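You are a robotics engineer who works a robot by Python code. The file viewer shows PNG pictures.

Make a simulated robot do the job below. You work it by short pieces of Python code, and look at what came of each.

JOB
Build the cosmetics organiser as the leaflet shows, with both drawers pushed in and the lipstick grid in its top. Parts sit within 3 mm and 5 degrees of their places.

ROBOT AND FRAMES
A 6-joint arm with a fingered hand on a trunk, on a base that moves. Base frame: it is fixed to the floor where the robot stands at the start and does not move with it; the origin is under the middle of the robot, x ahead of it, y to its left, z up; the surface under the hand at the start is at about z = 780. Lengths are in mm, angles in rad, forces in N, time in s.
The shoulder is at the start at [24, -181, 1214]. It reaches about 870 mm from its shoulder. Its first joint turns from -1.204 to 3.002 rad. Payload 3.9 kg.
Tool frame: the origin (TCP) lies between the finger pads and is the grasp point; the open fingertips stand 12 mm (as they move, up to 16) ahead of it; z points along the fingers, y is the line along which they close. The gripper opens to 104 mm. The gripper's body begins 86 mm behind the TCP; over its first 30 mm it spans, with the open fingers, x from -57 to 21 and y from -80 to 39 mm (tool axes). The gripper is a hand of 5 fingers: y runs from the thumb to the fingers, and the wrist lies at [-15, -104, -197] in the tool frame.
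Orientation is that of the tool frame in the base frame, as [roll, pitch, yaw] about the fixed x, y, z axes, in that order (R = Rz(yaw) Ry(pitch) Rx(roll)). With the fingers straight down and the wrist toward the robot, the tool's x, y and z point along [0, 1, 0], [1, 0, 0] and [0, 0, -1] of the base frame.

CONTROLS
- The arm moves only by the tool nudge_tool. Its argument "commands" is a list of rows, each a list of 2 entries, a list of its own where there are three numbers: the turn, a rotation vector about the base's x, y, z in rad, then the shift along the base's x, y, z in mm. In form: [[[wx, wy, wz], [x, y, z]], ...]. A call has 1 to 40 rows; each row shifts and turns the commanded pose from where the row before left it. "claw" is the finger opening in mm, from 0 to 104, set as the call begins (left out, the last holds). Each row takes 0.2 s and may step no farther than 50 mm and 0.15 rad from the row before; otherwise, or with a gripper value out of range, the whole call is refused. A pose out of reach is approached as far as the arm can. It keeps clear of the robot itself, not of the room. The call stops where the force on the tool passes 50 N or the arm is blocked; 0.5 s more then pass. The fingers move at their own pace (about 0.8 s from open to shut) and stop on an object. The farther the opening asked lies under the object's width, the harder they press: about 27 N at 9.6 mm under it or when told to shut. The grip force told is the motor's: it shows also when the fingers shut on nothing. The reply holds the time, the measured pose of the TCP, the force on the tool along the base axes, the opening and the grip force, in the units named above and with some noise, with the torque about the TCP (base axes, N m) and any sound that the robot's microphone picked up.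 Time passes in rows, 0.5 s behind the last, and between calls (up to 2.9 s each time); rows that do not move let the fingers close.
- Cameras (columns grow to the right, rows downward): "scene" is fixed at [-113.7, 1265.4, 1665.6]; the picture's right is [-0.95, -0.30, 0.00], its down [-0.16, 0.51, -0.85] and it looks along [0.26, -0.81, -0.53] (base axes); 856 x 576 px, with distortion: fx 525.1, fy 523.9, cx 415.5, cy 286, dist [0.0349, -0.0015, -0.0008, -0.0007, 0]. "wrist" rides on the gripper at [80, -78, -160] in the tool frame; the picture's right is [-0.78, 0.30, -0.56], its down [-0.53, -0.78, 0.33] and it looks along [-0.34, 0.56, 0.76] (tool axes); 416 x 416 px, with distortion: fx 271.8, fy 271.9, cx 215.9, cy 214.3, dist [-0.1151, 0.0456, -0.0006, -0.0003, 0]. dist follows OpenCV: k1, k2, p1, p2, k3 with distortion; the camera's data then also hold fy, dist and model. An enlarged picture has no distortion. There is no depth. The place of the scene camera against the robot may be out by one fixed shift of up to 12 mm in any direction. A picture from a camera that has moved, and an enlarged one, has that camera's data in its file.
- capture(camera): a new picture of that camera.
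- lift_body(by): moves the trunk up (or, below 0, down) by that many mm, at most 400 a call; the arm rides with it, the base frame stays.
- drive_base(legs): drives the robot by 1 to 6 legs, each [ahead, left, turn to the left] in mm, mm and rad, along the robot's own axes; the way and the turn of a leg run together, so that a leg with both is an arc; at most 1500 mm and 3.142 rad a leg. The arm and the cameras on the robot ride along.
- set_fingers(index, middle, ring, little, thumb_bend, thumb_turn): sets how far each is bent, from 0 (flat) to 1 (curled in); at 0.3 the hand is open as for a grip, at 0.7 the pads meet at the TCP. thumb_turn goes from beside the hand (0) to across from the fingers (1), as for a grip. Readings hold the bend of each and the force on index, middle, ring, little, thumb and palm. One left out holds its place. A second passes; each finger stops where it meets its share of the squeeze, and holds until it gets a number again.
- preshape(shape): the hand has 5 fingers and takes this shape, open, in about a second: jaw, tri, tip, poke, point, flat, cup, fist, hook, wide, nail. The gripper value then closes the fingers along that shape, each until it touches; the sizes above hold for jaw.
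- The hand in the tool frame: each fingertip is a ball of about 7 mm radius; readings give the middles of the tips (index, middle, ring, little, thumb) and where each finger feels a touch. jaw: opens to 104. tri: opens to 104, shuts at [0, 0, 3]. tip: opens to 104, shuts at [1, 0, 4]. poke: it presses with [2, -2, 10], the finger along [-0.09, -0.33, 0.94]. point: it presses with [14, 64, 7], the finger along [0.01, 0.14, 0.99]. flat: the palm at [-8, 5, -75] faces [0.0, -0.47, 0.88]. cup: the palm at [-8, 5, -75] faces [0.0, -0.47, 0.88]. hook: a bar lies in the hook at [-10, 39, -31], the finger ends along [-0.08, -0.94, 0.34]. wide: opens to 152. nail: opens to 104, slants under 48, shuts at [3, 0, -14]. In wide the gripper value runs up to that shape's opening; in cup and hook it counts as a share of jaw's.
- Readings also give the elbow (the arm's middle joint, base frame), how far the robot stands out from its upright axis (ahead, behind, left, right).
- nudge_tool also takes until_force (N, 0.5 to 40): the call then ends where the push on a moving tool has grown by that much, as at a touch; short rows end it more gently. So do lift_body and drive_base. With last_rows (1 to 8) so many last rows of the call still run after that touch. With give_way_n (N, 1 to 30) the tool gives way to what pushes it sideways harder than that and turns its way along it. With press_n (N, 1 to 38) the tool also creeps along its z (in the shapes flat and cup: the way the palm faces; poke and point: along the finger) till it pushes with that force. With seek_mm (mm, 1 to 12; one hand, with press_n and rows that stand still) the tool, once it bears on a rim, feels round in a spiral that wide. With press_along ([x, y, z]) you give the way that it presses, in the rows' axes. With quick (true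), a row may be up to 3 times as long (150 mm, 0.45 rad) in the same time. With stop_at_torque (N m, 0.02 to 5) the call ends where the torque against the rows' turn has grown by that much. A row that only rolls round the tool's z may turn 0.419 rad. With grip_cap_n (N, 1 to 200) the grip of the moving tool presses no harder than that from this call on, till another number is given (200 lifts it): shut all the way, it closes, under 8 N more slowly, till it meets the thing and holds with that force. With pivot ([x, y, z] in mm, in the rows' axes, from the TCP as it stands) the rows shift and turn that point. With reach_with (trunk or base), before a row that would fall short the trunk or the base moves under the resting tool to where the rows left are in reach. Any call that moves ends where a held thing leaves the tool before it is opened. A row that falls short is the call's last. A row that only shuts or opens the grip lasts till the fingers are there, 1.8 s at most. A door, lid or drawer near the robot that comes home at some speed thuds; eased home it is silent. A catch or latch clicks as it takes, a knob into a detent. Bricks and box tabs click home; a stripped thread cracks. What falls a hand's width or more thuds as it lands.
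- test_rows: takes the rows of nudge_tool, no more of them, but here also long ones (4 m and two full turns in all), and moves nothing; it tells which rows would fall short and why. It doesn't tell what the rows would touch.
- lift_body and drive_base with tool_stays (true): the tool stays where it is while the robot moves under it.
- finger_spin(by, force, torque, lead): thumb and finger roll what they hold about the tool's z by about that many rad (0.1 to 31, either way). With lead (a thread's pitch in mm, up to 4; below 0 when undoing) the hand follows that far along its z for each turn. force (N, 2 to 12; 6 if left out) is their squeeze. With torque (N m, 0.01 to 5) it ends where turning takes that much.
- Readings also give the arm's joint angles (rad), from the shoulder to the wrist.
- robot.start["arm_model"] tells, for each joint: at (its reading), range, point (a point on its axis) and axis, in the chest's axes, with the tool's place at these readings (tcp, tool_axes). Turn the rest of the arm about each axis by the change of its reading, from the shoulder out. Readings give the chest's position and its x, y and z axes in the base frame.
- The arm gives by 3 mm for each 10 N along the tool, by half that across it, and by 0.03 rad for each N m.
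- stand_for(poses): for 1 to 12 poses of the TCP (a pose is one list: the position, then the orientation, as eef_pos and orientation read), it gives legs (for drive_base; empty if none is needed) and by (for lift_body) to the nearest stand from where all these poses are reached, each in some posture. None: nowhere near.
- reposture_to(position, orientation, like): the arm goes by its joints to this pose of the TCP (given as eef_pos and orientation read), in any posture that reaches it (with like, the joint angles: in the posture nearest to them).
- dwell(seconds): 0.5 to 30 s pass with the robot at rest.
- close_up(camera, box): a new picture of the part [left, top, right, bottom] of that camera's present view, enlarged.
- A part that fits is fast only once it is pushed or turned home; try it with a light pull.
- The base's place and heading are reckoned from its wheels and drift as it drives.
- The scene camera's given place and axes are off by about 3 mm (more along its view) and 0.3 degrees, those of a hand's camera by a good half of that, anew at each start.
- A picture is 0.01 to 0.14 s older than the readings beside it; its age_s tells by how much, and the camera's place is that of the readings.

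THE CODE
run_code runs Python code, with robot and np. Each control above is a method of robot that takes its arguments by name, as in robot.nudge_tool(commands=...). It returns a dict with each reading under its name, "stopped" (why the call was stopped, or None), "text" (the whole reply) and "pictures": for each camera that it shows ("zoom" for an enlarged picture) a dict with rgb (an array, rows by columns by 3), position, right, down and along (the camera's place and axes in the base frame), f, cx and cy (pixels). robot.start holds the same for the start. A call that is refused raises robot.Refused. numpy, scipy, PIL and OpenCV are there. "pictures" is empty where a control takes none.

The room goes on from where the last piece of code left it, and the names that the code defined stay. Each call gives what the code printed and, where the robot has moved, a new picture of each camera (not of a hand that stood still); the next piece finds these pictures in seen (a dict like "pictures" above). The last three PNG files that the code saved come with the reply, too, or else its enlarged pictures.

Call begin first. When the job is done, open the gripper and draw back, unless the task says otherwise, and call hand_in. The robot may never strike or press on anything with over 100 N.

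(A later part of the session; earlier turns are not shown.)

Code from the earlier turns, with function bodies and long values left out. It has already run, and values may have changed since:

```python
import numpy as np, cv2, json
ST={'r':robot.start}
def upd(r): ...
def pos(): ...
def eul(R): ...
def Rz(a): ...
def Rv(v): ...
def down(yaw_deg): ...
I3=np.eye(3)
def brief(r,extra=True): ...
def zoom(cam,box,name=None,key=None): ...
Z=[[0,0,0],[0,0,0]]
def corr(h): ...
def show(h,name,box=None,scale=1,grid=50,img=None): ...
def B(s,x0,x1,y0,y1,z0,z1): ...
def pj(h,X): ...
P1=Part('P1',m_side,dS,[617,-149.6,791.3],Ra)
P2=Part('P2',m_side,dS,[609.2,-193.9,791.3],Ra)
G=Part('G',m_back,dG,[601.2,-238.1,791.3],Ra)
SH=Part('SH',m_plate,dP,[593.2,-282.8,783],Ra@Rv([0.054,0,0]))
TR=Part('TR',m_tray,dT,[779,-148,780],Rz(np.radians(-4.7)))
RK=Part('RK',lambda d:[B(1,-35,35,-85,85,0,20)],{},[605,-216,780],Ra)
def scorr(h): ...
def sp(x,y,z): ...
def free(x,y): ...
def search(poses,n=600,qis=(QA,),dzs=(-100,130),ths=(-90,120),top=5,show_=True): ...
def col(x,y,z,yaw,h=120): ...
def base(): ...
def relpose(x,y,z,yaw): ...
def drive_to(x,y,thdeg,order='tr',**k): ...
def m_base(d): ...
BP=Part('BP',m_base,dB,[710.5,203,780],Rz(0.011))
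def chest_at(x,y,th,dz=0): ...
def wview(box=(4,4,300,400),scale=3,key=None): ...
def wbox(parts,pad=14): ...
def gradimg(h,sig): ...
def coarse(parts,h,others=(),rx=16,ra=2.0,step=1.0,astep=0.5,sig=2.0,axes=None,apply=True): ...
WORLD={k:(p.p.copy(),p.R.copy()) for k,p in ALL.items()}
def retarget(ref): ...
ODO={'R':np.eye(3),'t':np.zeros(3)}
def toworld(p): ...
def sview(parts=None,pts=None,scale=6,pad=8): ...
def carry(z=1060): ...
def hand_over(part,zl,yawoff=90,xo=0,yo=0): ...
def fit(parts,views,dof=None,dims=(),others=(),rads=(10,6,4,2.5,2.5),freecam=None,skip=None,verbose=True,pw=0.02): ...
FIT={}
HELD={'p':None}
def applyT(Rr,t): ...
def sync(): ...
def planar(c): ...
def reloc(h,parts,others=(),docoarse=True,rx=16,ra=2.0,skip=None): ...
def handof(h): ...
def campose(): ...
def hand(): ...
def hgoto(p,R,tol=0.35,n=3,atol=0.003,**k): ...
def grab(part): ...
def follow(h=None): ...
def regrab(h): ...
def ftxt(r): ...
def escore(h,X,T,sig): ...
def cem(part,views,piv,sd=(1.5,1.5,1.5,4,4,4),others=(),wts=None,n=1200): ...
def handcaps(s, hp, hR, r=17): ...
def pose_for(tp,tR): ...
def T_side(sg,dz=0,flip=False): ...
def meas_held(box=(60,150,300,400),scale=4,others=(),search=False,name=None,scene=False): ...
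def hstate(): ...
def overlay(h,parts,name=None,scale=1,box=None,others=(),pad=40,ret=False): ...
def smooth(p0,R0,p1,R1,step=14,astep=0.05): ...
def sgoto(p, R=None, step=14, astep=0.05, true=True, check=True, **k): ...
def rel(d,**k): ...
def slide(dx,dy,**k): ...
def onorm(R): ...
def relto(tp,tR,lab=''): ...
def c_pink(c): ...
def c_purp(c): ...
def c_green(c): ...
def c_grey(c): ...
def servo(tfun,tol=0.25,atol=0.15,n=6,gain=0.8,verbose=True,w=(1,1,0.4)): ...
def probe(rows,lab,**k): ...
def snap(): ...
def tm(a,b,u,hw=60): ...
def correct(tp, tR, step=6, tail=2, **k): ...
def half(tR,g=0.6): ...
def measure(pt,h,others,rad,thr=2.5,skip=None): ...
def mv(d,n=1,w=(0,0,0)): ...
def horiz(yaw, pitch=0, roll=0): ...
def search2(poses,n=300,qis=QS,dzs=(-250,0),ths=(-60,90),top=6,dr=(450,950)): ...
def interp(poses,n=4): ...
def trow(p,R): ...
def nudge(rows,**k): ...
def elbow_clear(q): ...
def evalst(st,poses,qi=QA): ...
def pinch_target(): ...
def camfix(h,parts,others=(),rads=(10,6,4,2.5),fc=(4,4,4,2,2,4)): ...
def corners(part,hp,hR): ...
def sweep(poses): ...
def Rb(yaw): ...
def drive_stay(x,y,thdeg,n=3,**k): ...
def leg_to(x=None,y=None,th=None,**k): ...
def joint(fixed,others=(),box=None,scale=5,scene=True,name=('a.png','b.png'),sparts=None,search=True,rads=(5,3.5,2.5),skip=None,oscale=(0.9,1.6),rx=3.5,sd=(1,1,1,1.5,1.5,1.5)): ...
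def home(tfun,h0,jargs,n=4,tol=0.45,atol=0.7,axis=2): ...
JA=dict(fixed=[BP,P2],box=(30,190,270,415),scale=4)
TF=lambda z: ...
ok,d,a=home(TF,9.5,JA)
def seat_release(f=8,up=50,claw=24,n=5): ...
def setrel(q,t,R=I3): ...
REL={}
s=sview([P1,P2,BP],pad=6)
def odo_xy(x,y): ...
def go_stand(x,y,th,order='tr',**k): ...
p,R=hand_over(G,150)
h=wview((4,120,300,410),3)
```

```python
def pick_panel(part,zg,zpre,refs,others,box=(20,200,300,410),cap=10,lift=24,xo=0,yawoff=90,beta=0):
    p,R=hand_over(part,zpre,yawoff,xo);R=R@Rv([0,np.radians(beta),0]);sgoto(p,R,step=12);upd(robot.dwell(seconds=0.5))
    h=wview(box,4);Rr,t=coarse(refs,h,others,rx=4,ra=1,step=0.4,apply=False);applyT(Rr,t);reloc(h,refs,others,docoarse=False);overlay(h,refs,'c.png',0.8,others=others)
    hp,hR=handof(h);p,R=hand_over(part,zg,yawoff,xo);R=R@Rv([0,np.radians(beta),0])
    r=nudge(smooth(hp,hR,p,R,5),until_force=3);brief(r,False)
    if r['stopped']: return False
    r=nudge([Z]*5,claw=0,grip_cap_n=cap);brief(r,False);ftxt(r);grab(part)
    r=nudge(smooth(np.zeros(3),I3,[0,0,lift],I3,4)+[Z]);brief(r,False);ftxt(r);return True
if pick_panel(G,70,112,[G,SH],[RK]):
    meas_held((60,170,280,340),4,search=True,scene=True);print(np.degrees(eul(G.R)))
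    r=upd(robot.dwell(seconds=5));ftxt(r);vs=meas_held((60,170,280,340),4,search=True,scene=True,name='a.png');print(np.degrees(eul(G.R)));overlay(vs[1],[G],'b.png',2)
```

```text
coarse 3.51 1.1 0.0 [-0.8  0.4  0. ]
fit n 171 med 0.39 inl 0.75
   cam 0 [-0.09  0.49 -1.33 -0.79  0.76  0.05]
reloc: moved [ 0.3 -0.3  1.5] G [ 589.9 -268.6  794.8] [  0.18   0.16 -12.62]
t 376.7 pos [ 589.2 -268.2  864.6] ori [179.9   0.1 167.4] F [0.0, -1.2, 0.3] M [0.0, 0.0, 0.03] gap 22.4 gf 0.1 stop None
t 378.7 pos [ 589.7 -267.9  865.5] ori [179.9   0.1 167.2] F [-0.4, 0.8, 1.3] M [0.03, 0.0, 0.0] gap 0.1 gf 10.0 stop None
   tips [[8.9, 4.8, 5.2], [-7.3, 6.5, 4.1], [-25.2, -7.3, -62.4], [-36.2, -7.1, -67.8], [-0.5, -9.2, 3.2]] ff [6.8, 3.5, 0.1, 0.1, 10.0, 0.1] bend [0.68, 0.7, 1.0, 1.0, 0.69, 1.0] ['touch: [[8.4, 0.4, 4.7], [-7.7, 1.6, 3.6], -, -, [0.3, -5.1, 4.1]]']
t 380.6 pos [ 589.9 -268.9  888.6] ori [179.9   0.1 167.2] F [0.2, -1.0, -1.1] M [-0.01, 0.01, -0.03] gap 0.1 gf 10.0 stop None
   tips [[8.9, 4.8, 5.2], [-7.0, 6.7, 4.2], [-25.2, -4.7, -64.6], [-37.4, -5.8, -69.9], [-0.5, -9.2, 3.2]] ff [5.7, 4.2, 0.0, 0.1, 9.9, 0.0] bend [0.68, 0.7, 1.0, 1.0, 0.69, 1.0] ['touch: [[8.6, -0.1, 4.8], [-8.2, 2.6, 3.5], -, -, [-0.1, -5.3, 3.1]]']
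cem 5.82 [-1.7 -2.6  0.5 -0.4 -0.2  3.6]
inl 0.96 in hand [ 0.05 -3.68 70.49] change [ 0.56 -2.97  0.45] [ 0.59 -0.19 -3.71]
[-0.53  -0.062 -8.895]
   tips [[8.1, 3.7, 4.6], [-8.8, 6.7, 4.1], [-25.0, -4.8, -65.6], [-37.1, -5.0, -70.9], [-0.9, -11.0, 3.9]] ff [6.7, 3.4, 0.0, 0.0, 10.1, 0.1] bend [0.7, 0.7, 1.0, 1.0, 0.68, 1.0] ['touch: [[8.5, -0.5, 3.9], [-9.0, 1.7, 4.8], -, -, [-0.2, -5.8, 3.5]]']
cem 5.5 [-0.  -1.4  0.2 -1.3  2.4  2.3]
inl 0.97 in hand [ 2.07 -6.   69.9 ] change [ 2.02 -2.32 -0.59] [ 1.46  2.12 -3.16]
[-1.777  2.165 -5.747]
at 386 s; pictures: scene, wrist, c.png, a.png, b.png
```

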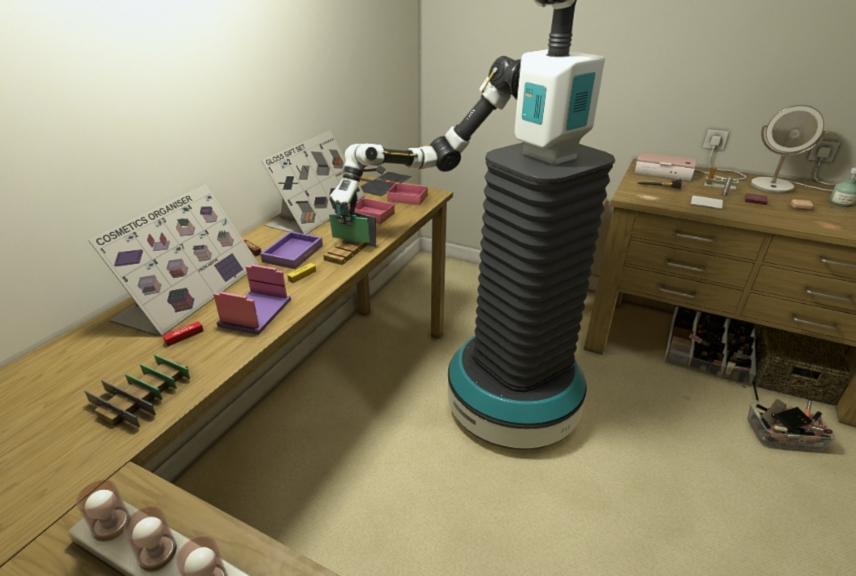

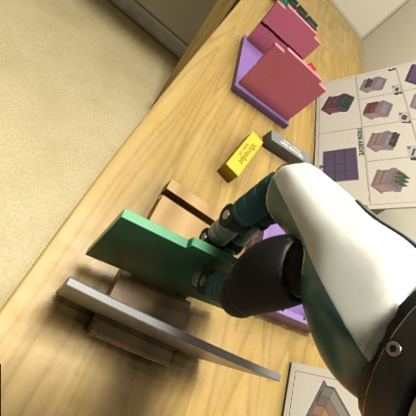

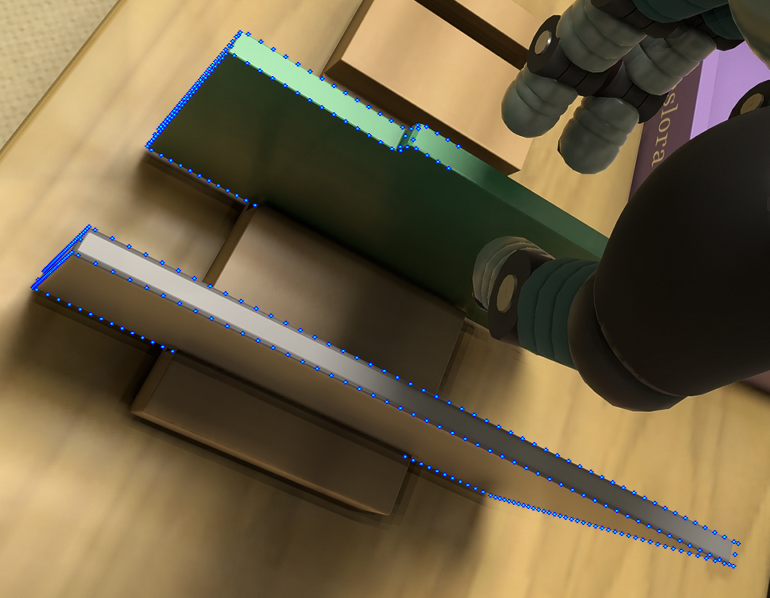

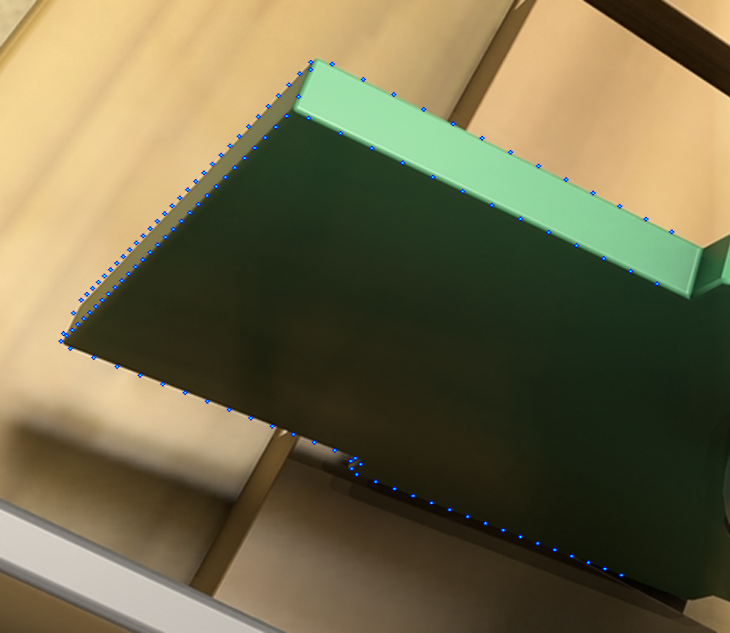

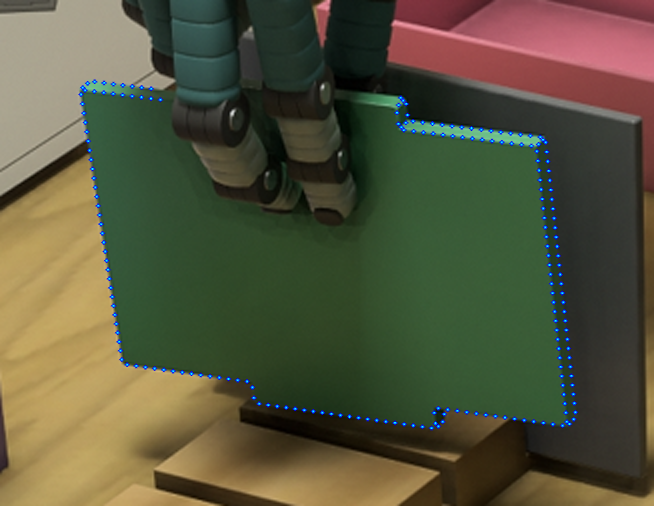

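```python
GB=(60,170,280,340)
for k in range(4):
    r=upd(robot.dwell(seconds=[1,1.5,3,5][k]));ftxt(r);meas_held(GB,4,search=True);a=hstate();print(r['clock'],a)
    if abs(a[2])>9.5: break
```

```text
tips [[8.1, 3.8, 4.5], [-8.3, 7.1, 4.4], [-25.0, -4.8, -65.6], [-37.1, -5.0, -70.9], [0.6, -11.3, 3.3]] ff [6.1, 4.0, 0.0, 0.1, 10.1, 0.1] bend [0.7, 0.7, 1.0, 1.0, 0.68, 1.0] ['touch: [[9.1, 0.2, 4.2], [-8.9, 1.6, 4.3], -, -, [1.0, -5.3, 2.7]]']
cem 3.14 [-0.1  0.5 -3.9 -0.5  0.  -0.8]
inl 0.93 in hand [ 2.29 -4.96 72.5 ] change [0.22 1.05 2.6 ] [ 0.02 -0.16 -0.24]
386.6 [ 2.03  2.04 -7.29]
   tips [[8.1, 3.8, 4.5], [-8.3, 7.1, 4.4], [-25.0, -4.8, -65.6], [-37.1, -5.0, -70.9], [0.6, -11.3, 3.3]] ff [6.1, 3.8, 0.1, 0.0, 10.0, 0.1] bend [0.7, 0.7, 1.0, 1.0, 0.68, 1.0] ['touch: [[8.7, 0.3, 3.1], [-8.1, 1.8, 4.2], -, -, [0.6, -4.8, 2.9]]']
cem 3.11 [ 0.3  0.2 -3.3 -0.6  0.  -1.1]
inl 0.97 in hand [ 2.26 -4.47 74.32] change [-0.03  0.49  1.83] [ 0.25  0.04 -0.05]
388.1 [ 2.28  2.09 -7.33]
   tips [[9.7, 3.1, 4.3], [-8.6, 6.3, 2.8], [-25.0, -4.8, -65.6], [-37.1, -5.0, -70.9], [-0.8, -11.4, 4.0]] ff [6.6, 3.6, 0.0, 0.0, 10.1, 0.0] bend [0.7, 0.7, 1.0, 1.0, 0.7, 1.0] ['touch: [[9.5, -2.0, 3.8], [-9.6, 1.6, 4.2], -, -, [0.9, -6.7, 3.0]]']
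cem 3.25 [ 0.5  0.2 -4.9  5.5 -0.4  1.6]
inl 0.88 in hand [ 2.96  1.4  73.98] change [ 0.7   5.87 -0.34] [-5.74  0.52 -1.71]
391.1 [-3.46  2.21 -9.15]
   tips [[10.2, 3.7, 3.4], [-7.9, 6.7, 2.9], [-25.0, -4.8, -65.6], [-37.1, -5.0, -70.9], [-0.1, -10.5, 3.9]] ff [6.7, 3.2, 0.1, 0.0, 9.9, 0.1] bend [0.7, 0.7, 1.0, 1.0, 0.7, 1.0] ['touch: [[8.7, -1.5, 4.6], [-9.2, 2.4, 3.6], -, -, [1.2, -5.4, 3.2]]']
cem 3.26 [ 0.5  2.3 -5.2 -1.2 -0.7 -0.7]
inl 0.87 in hand [ 1.64  1.13 74.54] change [-1.32 -0.27  0.56] [ 0.8  -1.2   0.66]
396.1 [-2.58  1.06 -8.51]
at 396 s; pictures: scene, wrist, 1287_zoom.png, 1288_zoom.png, 1289_zoom.png
```

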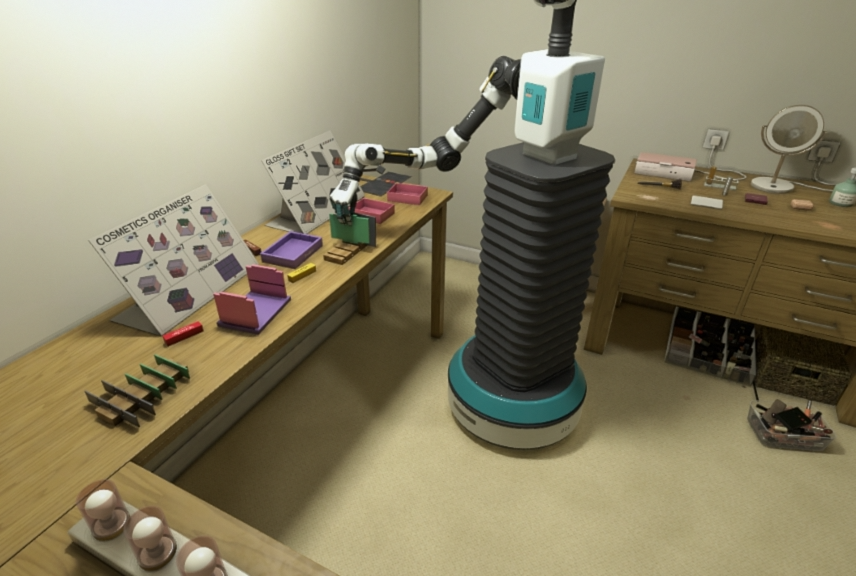

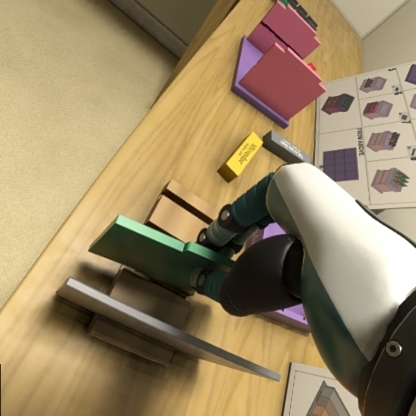

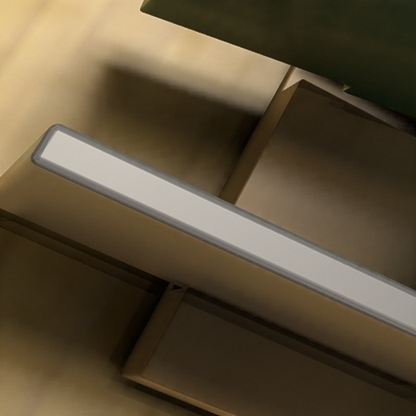

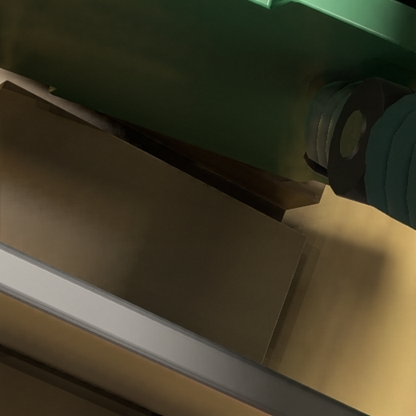

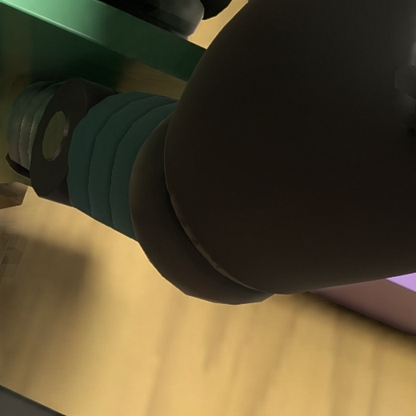

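```python
G0W=(np.array([601.,-238.58,792.35]),Rz(np.radians(-10.23)))
def T_rackG(z): return ODO['R']@G0W[0]+ODO['t']+[0,0,z],ODO['R']@G0W[1]
HELD['t']=HELD['t']*70.2/HELD['t'][2]
JR=dict(fixed=[SH],others=[RK],box=(30,180,300,410),scale=4,sparts=[G,SH],rx=2.5,sd=(1,1,1,2.5,2,2))
joint(**JR);relto(*T_rackG(0))
```

```text
coarse 2.93 1.09 0.6 [-0. -0. -0.]
cem 5.92 [-0.7 -1.8  0.2  0.7  0.   0.1]
inl 0.88 cam [-0.2 -0.4  0.2  0.5  0.1  3.9] in hand [ 2.3  -0.09 70.3 ] change [ 0.76 -1.15  0.1 ] [-0.32  0.23 -0.3 ]
 offset [-1.71  2.55 22.86] angles [2.86 0.97 8.3 ]
at 396 s; pictures: a.png, b.png
```

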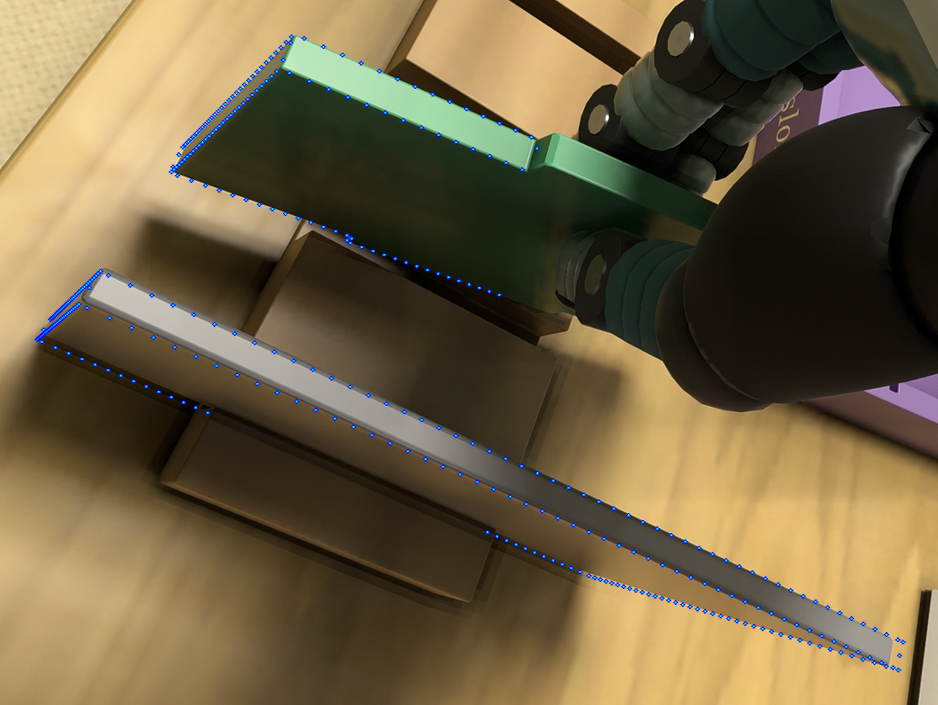

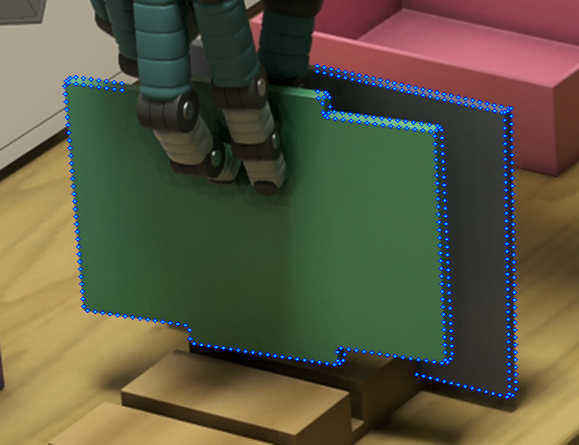

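```python
JR['name']=None
ok,d,a=home(T_rackG,21,JR,n=3,tol=0.8,atol=1.2)
z0=pos()[2];r=nudge(mv([0,0,-24],16),until_force=3);brief(r,False);print('down',z0-pos()[2]);ftxt(r)
show(sview([G,SH],pad=10),'a.png',None,2,0)
```

```text
coarse 3.22 0.33 -0.6 [0.7 0.7 0. ]
cem 5.74 [ 0.6  0.1 -0.9 -0.5  1.5 -0.3]
inl 0.90 cam [ 1.   0.  -0.4  0.1 -0.  -3.2] in hand [ 4.08 -1.53 70.48] change [ 1.78 -1.45  0.18] [1.14 1.66 0.18]
 offset [-0.95 -2.27 20.56] angles [-0.46  1.95  1.61]
coarse 2.96 0.54 -0.3 [-0.7 -0.4 -0. ]
cem 6.05 [ 0.  -0.2  0.2  0.1 -0.3 -0.1]
inl 0.87 cam [-0.3  0.1  0.7 -0.3  0.3 -0.5] in hand [ 3.85 -1.32 71.34] change [-0.23  0.21  0.86] [ 0.02 -0.08  0.23]
 offset [-0.91  0.64 19.64] angles [-0.04  1.01  0.64]
coarse 2.91 0.8 0.29999999999999993 [ 2.1 -0.   0. ]
cem 5.56 [ 0.6  0.4 -0.6 -0.2  0.2  0.1]
inl 0.91 cam [ 1.6 -0.6  0.3  2.8 -0.6 -0.4] in hand [ 4.16 -1.25 71.67] change [0.31 0.07 0.34] [ 0.17  0.15 -0.34]
 offset [-0.59  0.19 22.46] angles [-0.17  0.51  0.05]
t 402.6 pos [ 590.7 -266.4  881.7] ori [-178.1    2.6  158.9] F [0.1, -0.4, 1.0] M [-0.03, 0.02, -0.01] gap 0.1 gf 9.9 stop stopped in row 9: the force on the tool changed by as much as was asked; the commanded pose now lies on the row's line, as far along as the tool got
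down 6.7999999999999545
   tips [[10.2, 3.7, 3.4], [-7.8, 6.9, 4.3], [-25.0, -4.8, -65.6], [-37.1, -5.0, -70.9], [0.8, -10.8, 3.4]] ff [7.2, 3.6, 0.1, 0.0, 10.8, 0.1] bend [0.7, 0.7, 1.0, 1.0, 0.68, 1.0] ['touch: [[9.1, -1.0, 4.3], [-8.6, 1.7, 3.5], -, -, [1.4, -6.8, 2.7]]']
at 403 s; pictures: scene, wrist, a.png
```

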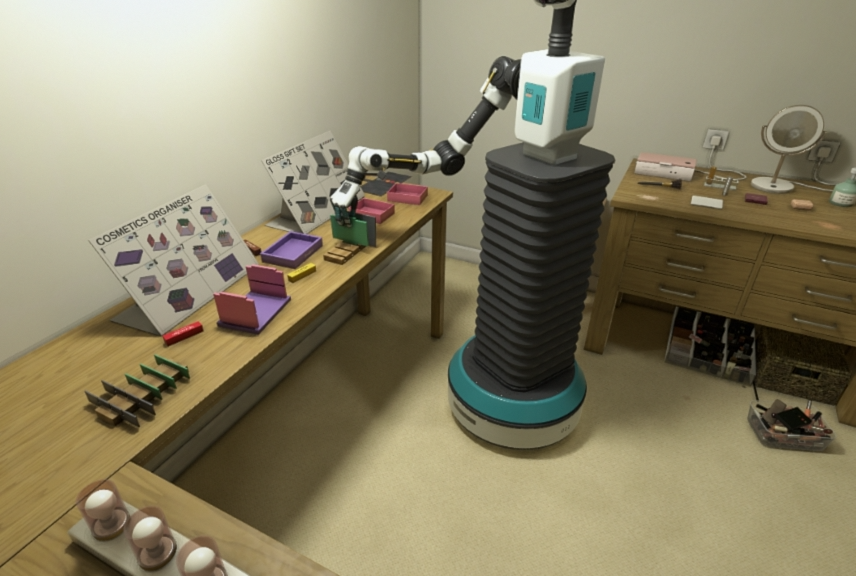

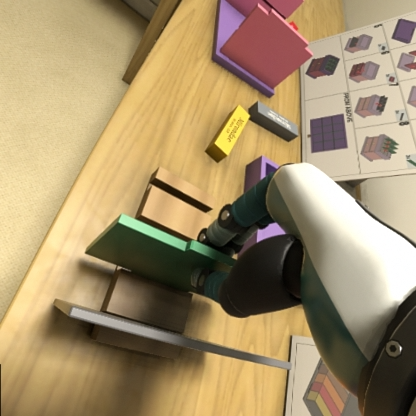

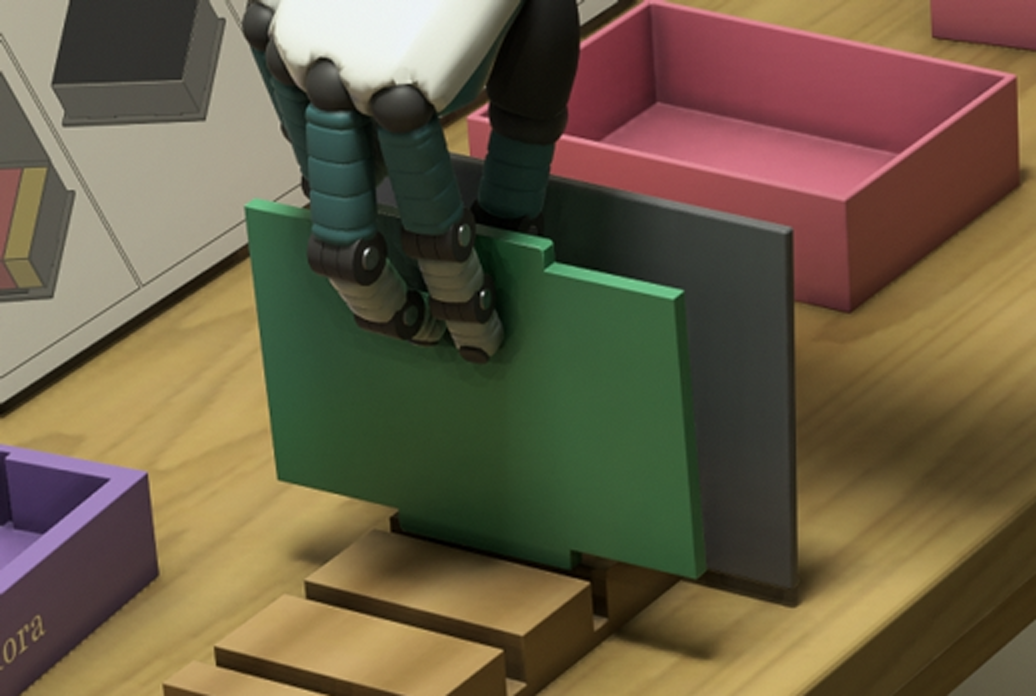

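```python
def peck(offs,depth,f=3,up=2.0,need=4,axis=np.array([0,0,-1.]),stepmm=1.2):
    cur=np.zeros(3)
    for o in offs:
        o=np.array(o,float);s0=pos()@axis
        nudge(mv(-axis*up,1)+mv(o-cur,1)+[Z,Z]);cur=o
        r=nudge(mv(axis*(depth+up),int((depth+up)/stepmm)+1),until_force=f);d=pos()@axis-s0;print('peck',o.round(1),'went',round(d,1),r['force'],bool(r['stopped']))
        if d>need: return True
    return False
n_=G.R[:,1]
ok=peck([n_*1.1,n_*2.0,n_*0.5,n_*-1.0],19)
```

```text
peck [ 0.2  1.1 -0. ] went 16.3 [-0.3, 0.3, -0.2] True
at 408 s; pictures: scene, wrist
```

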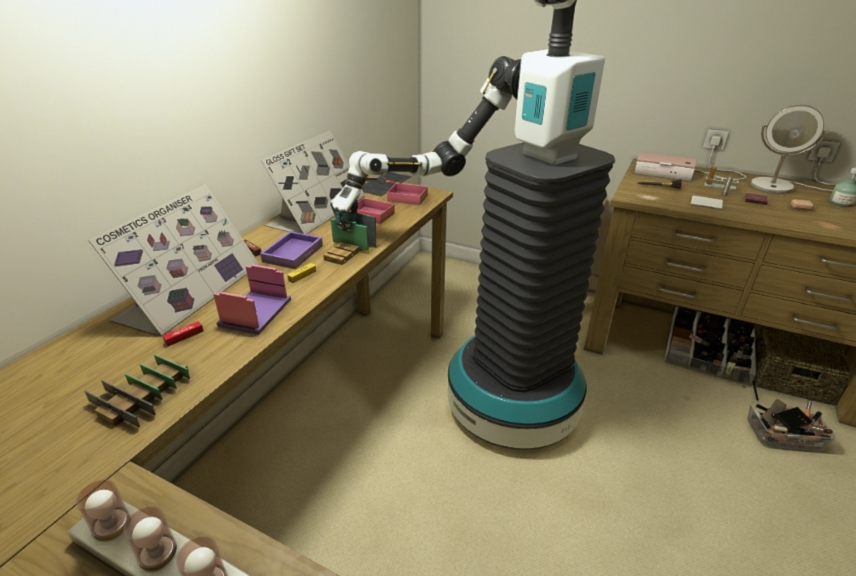

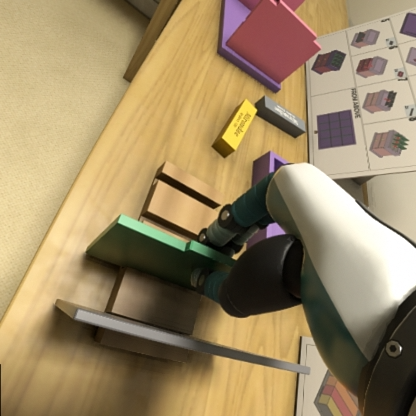

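```python
nudge([Z]*3,claw=18);HELD['p']=None;WORLD['G']=G0W;sync()
h=wview((30,180,300,410),4);Rr,t=coarse([G],h,[SH,RK],rx=4,ra=1,step=0.4);fit([G],[h],dof={'G':'xyc'},others=[SH,RK],rads=(5,3,2.5));toworld(G)
hp,hR=handof(h);p,R=hand_over(G,70);nudge(smooth(hp,hR,p,R,3,0.03)+[Z])
def bal(r):
    T=np.array(r['fingertips']);F=np.array(r['finger forces']);return round(float(sum(F[i]*(T[i,0]-T[4,0]) for i in range(4))),1)
def rep(lab,r): print(lab,'ff',r['finger forces'][:5],'y',[t[1] for t in r['fingertips']],'z',[t[2] for t in r['fingertips']][:2],r['fingertips'][4][2],'bal',bal(r),'gap',r['finger_gap'],r['bend'])
for lab,k in(('cap6',dict(claw=0,grip_cap_n=6)),('claw3',dict(claw=3,grip_cap_n=200)),('claw4.5',dict(claw=4.5,grip_cap_n=200))):
    r=nudge([Z]*6,**k);rep(lab,r)
    for i in range(2): rep('   ',upd(robot.dwell(seconds=2)))
    nudge([Z]*3,claw=16)
r=upd(robot.set_fingers(index=0.68,middle=0.70,thumb_bend=0.69));rep('set',r);print(r['text'])
```

```text
coarse 3.54 1.09 1.0 [ 0.8 -1.6  0. ]
fit n 38 med 0.46 inl 0.84
   G [ 590.42 -269.73  793.93] rpy [ -0.01   0.13 -12.29] sd [0.06 0.21 0.37]
cap6 ff [3.9, 2.9, 0.1, 0.0, 6.5] y [7.7, 7.9, -6.0, -5.6, -8.7] z [3.9, 3.7] 3.0 bal 4.2 gap 1.1 [0.69, 0.69, 1.0, 1.0, 0.69, 1.0]
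    ff [4.0, 2.7, 0.1, 0.1, 6.4] y [7.7, 7.9, -4.8, -5.5, -8.7] z [3.9, 3.7] 3.0 bal 3.1 gap 1.1 [0.69, 0.69, 1.0, 1.0, 0.69, 1.0]
    ff [3.9, 2.8, 0.1, 0.0, 6.5] y [7.7, 7.9, -4.8, -5.5, -8.7] z [3.9, 3.7] 3.0 bal 5.1 gap 1.1 [0.69, 0.69, 1.0, 1.0, 0.69, 1.0]
claw3 ff [0.7, 0.6, 0.1, 0.0, 1.5] y [9.5, 9.3, -7.9, -8.1, -10.4] z [4.1, 3.8] 3.1 bal -1.2 gap 2.8 [0.69, 0.69, 0.95, 0.96, 0.69, 1.0]
    ff [1.1, 1.2, 0.0, 0.0, 2.4] y [9.5, 9.3, -7.9, -8.1, -9.0] z [4.1, 3.8] 2.7 bal -1.5 gap 2.2 [0.68, 0.69, 0.95, 0.96, 0.7, 1.0]
    ff [1.1, 1.3, 0.0, 0.0, 2.5] y [8.1, 8.8, -7.9, -8.1, -10.0] z [4.2, 3.9] 3.3 bal -1.8 gap 3.9 [0.68, 0.69, 0.95, 0.96, 0.68, 1.0]
claw4.5 ff [2.5, 2.0, 0.0, 0.1, 4.3] y [7.9, 7.5, -5.4, -6.6, -9.7] z [4.6, 2.4] 3.2 bal -0.1 gap 4.7 [0.7, 0.7, 1.0, 1.0, 0.68, 1.0]
    ff [0.7, 0.9, 0.0, 0.0, 1.3] y [8.2, 8.5, -6.2, -7.2, -11.1] z [4.1, 3.9] 2.6 bal -1.2 gap 5.0 [0.69, 0.7, 1.0, 1.0, 0.67, 1.0]
    ff [0.7, 0.4, 0.0, 0.0, 0.9] y [7.1, 8.8, -7.1, -6.9, -12.1] z [4.0, 2.9] 2.8 bal 1.7 gap 4.3 [0.69, 0.7, 0.96, 0.97, 0.68, 1.0]
set ff [0.1, 3.5, 0.0, 0.0, 3.5] y [10.2, 6.5, -6.7, -9.2, -10.0] z [3.9, 3.7] 2.0 bal -37.6 gap 5.8 [0.68, 0.7, 0.95, 0.96, 0.68, 1.0]
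clock: 434.5
eef_pos: [588.9, -270.5, 863.8]
orientation: [-3.14, 0.001, 2.928]
force: [-0.6, 0.2, 0.4]
mean force: [-0.1, 0.3, -0.01]
moment: [0.02, 0.04, -0.01]
finger_gap: 5.8
grasp_force: 3.5
shape: fingers
bend: [0.68, 0.7, 0.95, 0.96, 0.68, 1.0]
finger forces: [0.1, 3.5, 0.0, 0.0, 3.5, 0.0]
fingertips: [[5.7, 10.2, 3.9], [-10.8, 6.5, 3.7], [-24.9, -6.7, -55.4], [-37.2, -9.2, -61.1], [0.1, -10.0, 2.0]]
touch: [-, [-10.7, 2.1, 4.7], -, -, [-0.4, -3.8, 2.8]]
joint angles: [0.382, 0.428, 0.0, 1.353, 0.759, -1.211, -0.62]
elbow: [308.3, -538.4, 1056.3]
trunk travel left (down, up): [-429.0, 28.0]
robot x, y, heading: [-27.5, -447.3, 0.869]
stands out: [587.0, 318.0, 296.0, 467.0]
chest position: [-45.0, -468.6, 1326.9]
chest axes: [[0.65, 0.7599, -0.0038], [-0.7599, 0.65, 0.0031], [0.0049, 0.0009, 1.0]]
at 435 s; pictures: scene, wrist, 1366_zoom.png, 1367_zoom.png, 1368_zoom.png
```

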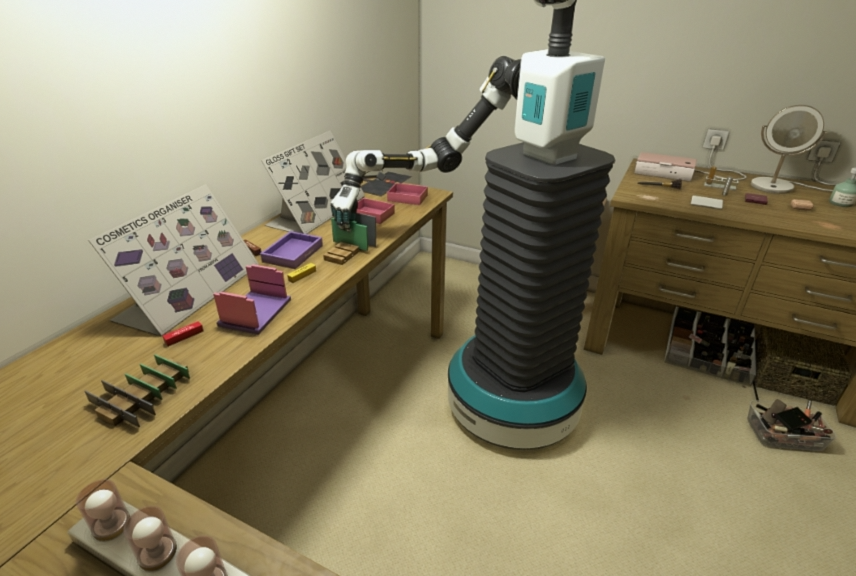

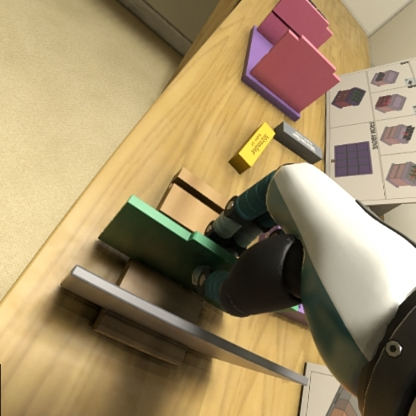

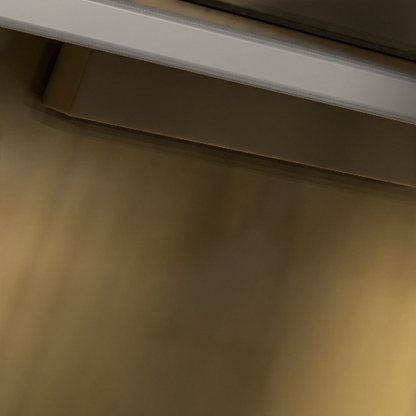

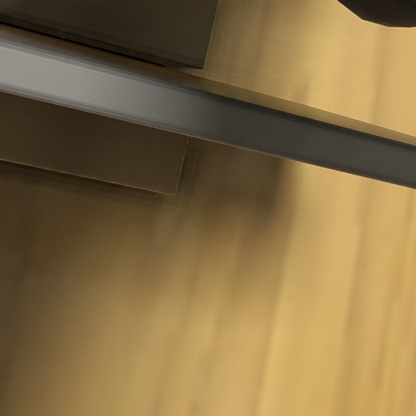

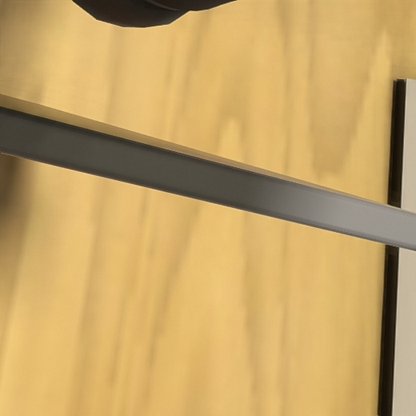

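```python
rel([0,0,1]);r=upd(robot.set_fingers(index=0.62,middle=0.62,thumb_bend=0.62))
rel([0,0,60],step=12);upd(robot.preshape(shape='tri'));nudge([Z]*2,claw=22)
def watch(ts,box,sd=(0.7,0.7,0.7,2,1.5,2),name=None):
    q=HELD['p']
    for t in ts:
        if t: r=upd(robot.dwell(seconds=t))
        h=wview(box,4);follow(h);hp,hR=handof(h);s=sview([q],pad=10);handcaps(s,hp,hR);cem(q,[h,s],hp,sd=sd,n=600)
        vs=fit([q],[h,s],freecam=[None,(1,0.2)],rads=(4,2.5),verbose=False);regrab(h);print('   t',ST['r']['clock'],'state',hstate(),ST['r']['finger forces'],'inl %.2f'%FIT['inl'])
    if name: overlay(h,[q],name[0],1.2);overlay(vs[1],[q],name[1],2)
if pick_panel(G,70,112,[G,SH],[RK],cap=6,lift=21):
    watch([0,2,4,8],GB,name=('a.png','b.png'))
```

```text
coarse 2.05 1.01 0.5 [-0.4 -3.2 -0. ]
fit n 120 med 0.62 inl 0.71
   cam 0 [-0.45 -0.35  0.47  0.41 -0.05  3.84]
reloc: moved [ 0.7 -0.1 -0.5] G [ 590.5 -272.8  793.4] [ -0.03   0.13 -12.01]
t 445.3 pos [ 589.6 -273.6  862.8] ori [-179.9   -0.1  167.7] F [0.5, 0.6, 0.5] M [-0.01, 0.0, 0.0] gap 21.3 gf 0.0 stop None
t 447.4 pos [ 589.8 -273.3  863.1] ori [-179.9   -0.1  167.6] F [0.5, 1.0, -0.1] M [0.02, 0.0, -0.02] gap 1.6 gf 6.1 stop None
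   tips [[9.7, 5.4, 5.4], [-7.1, 6.6, 3.6], [-24.9, -7.4, -63.4], [-35.7, -6.7, -68.4], [-0.3, -10.8, 3.5]] ff [4.6, 1.7, 0.0, 0.0, 5.9, 0.0] bend [0.69, 0.7, 1.0, 1.0, 0.68, 1.0] ['touch: [[8.8, 1.7, 5.5], [-8.1, 1.1, 3.6], -, -, [-0.1, -3.9, 1.8]]']
t 449.4 pos [ 589.8 -274.9  885.6] ori [-179.9   -0.1  167.7] F [0.4, 0.1, 0.5] M [0.02, 0.05, 0.01] gap 1.7 gf 6.2 stop None
   tips [[9.7, 5.4, 5.4], [-7.2, 7.6, 4.8], [-25.1, -3.9, -66.3], [-37.6, -5.7, -70.6], [-0.2, -10.5, 2.9]] ff [3.0, 2.6, 0.1, 0.1, 5.7, 0.0] bend [0.69, 0.69, 1.0, 1.0, 0.68, 1.0] ['touch: [[8.4, 1.2, 3.6], [-8.0, 2.0, 4.4], -, -, [-0.3, -3.9, 3.0]]']
cem 5.86 [ 0.3 -1.9  2.2 -2.5  0.7  4.6]
in hand [-2.93 -5.55 68.01] change [-0.68 -5.29 -2.1 ] [ 2.95  0.27 -4.58]
   t 449.4 state [ 2.9   0.31 -5.09] [3.0, 2.6, 0.1, 0.1, 5.7, 0.0] inl 0.98
cem 5.79 [-0.2 -1.2 -0.3  1.1 -0.  -2.6]
in hand [-2.72 -4.8  68.45] change [0.21 0.75 0.44] [-0.99  0.16  1.88]
   t 451.4 state [ 1.9   0.48 -3.22] [3.0, 2.5, 0.0, 0.1, 5.4, 0.1] inl 0.97
cem 5.91 [-0.1 -0.9  0.4  4.3 -0.7  0.4]
in hand [-2.62 -0.5  68.59] change [0.1  4.3  0.13] [-3.9   0.06 -0.47]
   t 455.4 state [-2.    0.41 -3.7 ] [2.9, 2.8, 0.0, 0.0, 5.6, 0.1] inl 0.96
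cem 5.71 [ 0.3  0.1  0.4 -0.6 -0.5 -1. ]
in hand [-3.63 -1.07 68.48] change [-1.01 -0.57 -0.11] [ 1.12 -0.62  0.37]
   t 463.4 state [-0.86 -0.17 -3.33] [2.9, 2.3, 0.1, 0.1, 5.4, 0.0] inl 0.96
at 463 s; pictures: scene, wrist, c.png, a.png, b.png
```

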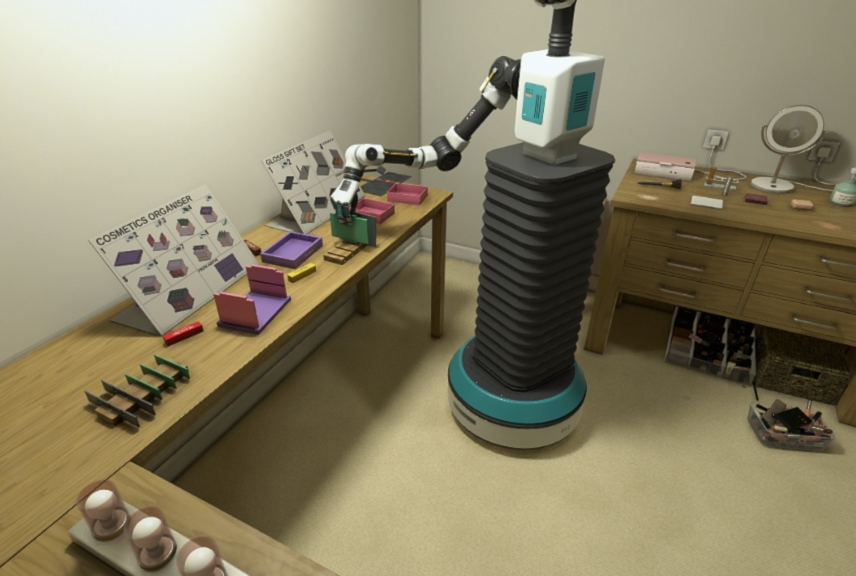

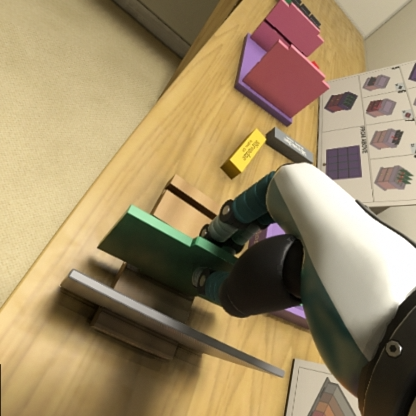

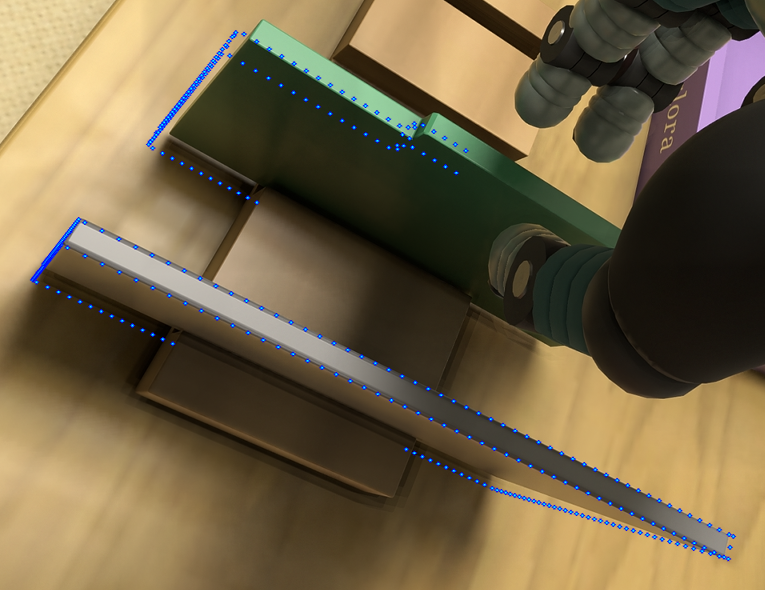

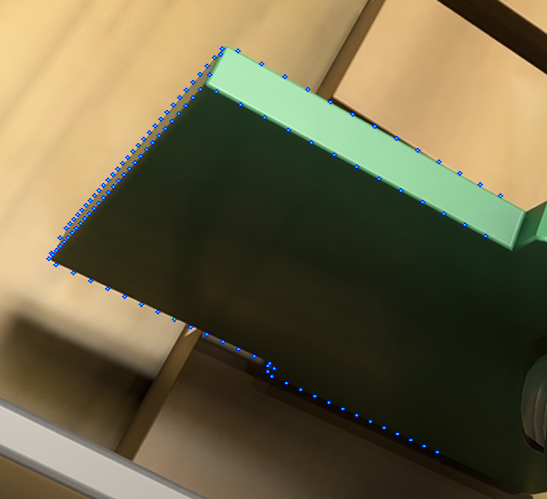

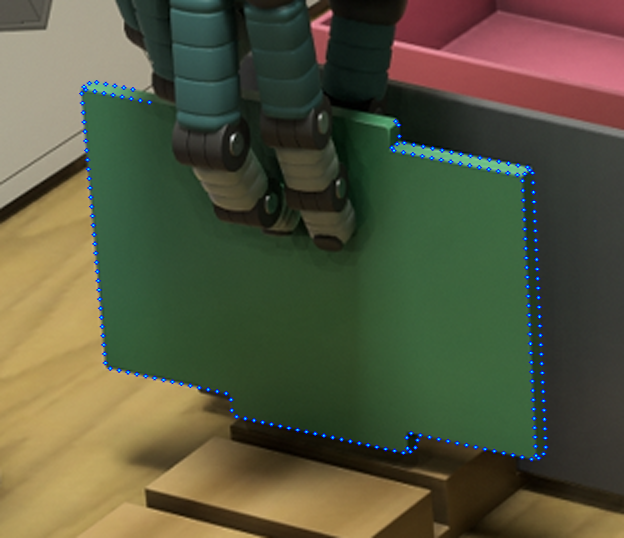

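```python
def tsnap(): return zoom('wrist',[75,195,165,285])
A0=tsnap();follow();hh=corr(dict(A0));ub=pj(hh,(G.p+G.R@[-72.6,-3,0])[None])[0];ut=pj(hh,(G.p+G.R@[-72.6,0,89])[None])[0];print(ub,ut)
for i in range(16):
    r=upd(robot.dwell(seconds=0.5));Bn=tsnap();print(r['clock'],tm(A0,Bn,ub,30)[0].round(1),tm(A0,Bn,ut,30)[0].round(1),r['finger forces'][:2],r['grasp_force'])
show(A0,'a.png',None,1,0)
```

```text
[102.029 242.699] [254.988  64.005]
463.9 [0. 0.] [ 0. -0.] [3.0, 2.2] 6.6
464.4 [ 0. -0.] [0. 0.] [3.0, 2.3] 5.9
464.9 [-0.  0.] [ 0. -0.] [2.9, 2.3] 6.3
465.4 [-0.  0.] [ 0. -0.] [3.0, 2.4] 6.7
465.9 [-0. -0.] [ 0. -0.] [3.0, 2.3] 5.9
466.4 [-0.  0.] [ 0. -0.] [3.0, 2.3] 6.0
466.9 [-0.  0.] [ 0. -0.] [3.0, 2.4] 6.1
467.4 [-0. -0.] [0. 0.] [3.0, 2.3] 6.2
467.9 [-8.   5.3] [2.7 3.5] [3.1, 2.6] 6.3
468.5 [-24.   14.5] [10.8  5.4] [3.0, 2.8] 5.9
469.0 [-24.   14.5] [10.8  5.4] [3.0, 2.8] 5.5
469.5 [5.2 3.4] [  2.4 -11.2] [2.7, 2.6] 6.2
470.0 [5.4 3.1] [  2.5 -11.2] [2.7, 2.7] 6.0
470.5 [5.4 3.1] [  2.6 -11.2] [2.7, 2.7] 6.2
471.0 [5.4 3.1] [  2.5 -11.2] [2.7, 2.7] 6.3
471.5 [5.4 3.1] [  2.5 -11.2] [2.8, 2.6] 6.2
at 472 s; pictures: scene, wrist, a.png
```

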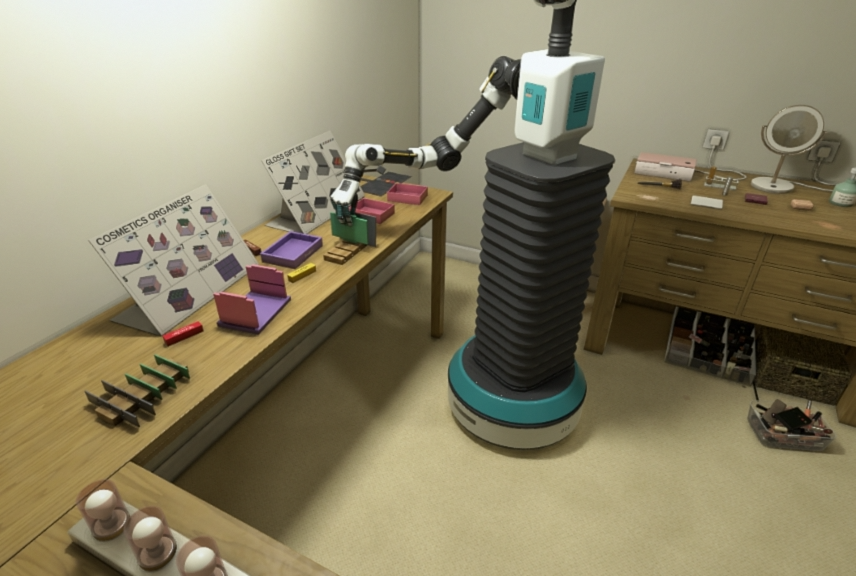

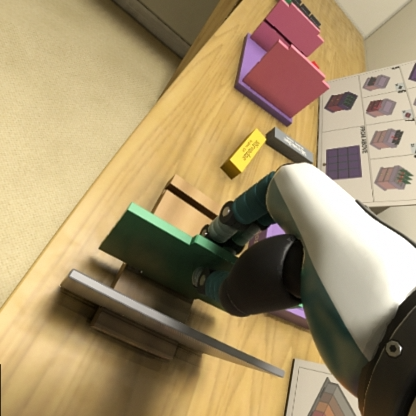

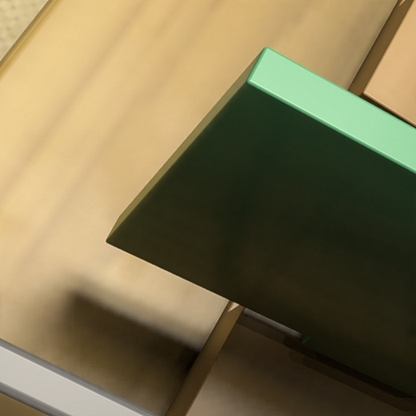

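```python
def scene_fit(q,fixed=(),others=(),sd=(0.7,0.7,0.7,2,1.5,2),box=GB):
    h=wview(box,4);follow(h);hp,hR=handof(h);s=sview([q],pad=10);handcaps(s,hp,hR);cem(q,[h,s],hp,sd=sd,n=600)
    vs=fit([q],[h,s],freecam=[None,(1,0.2)],rads=(4,2.5),verbose=False);regrab(h);return vs
# fit the rack itself, so that the slot is known
def m_rack(d):
    bs=[B(1,-d['a'],d['a'],d['y0'],d['y1'],0,d['H'])]
    for y,w in((67.5,d['w1']),(22.5,d['w1']),(-22.5,d['w2']),(-67.5,d['w3'])): bs.append(B(-1,-99,99,y-w/2,y+w/2,5,99))
    return bs
dR=dict(a=35,y0=-87,y1=87,H=21,w1=8.8,w2=6.8,w3=5.4)
RK.fn=m_rack;RK.d=dR;RK.build();WORLD['RK']=(np.array([605.05,-216.4,780]),Rz(np.radians(-10.23)));sync()
h=wview((60,130,260,380),4);follow(h);overlay(h,[RK],'a.png',1.3,others=[G,SH])
```

```text
at 472 s; pictures: a.png
```

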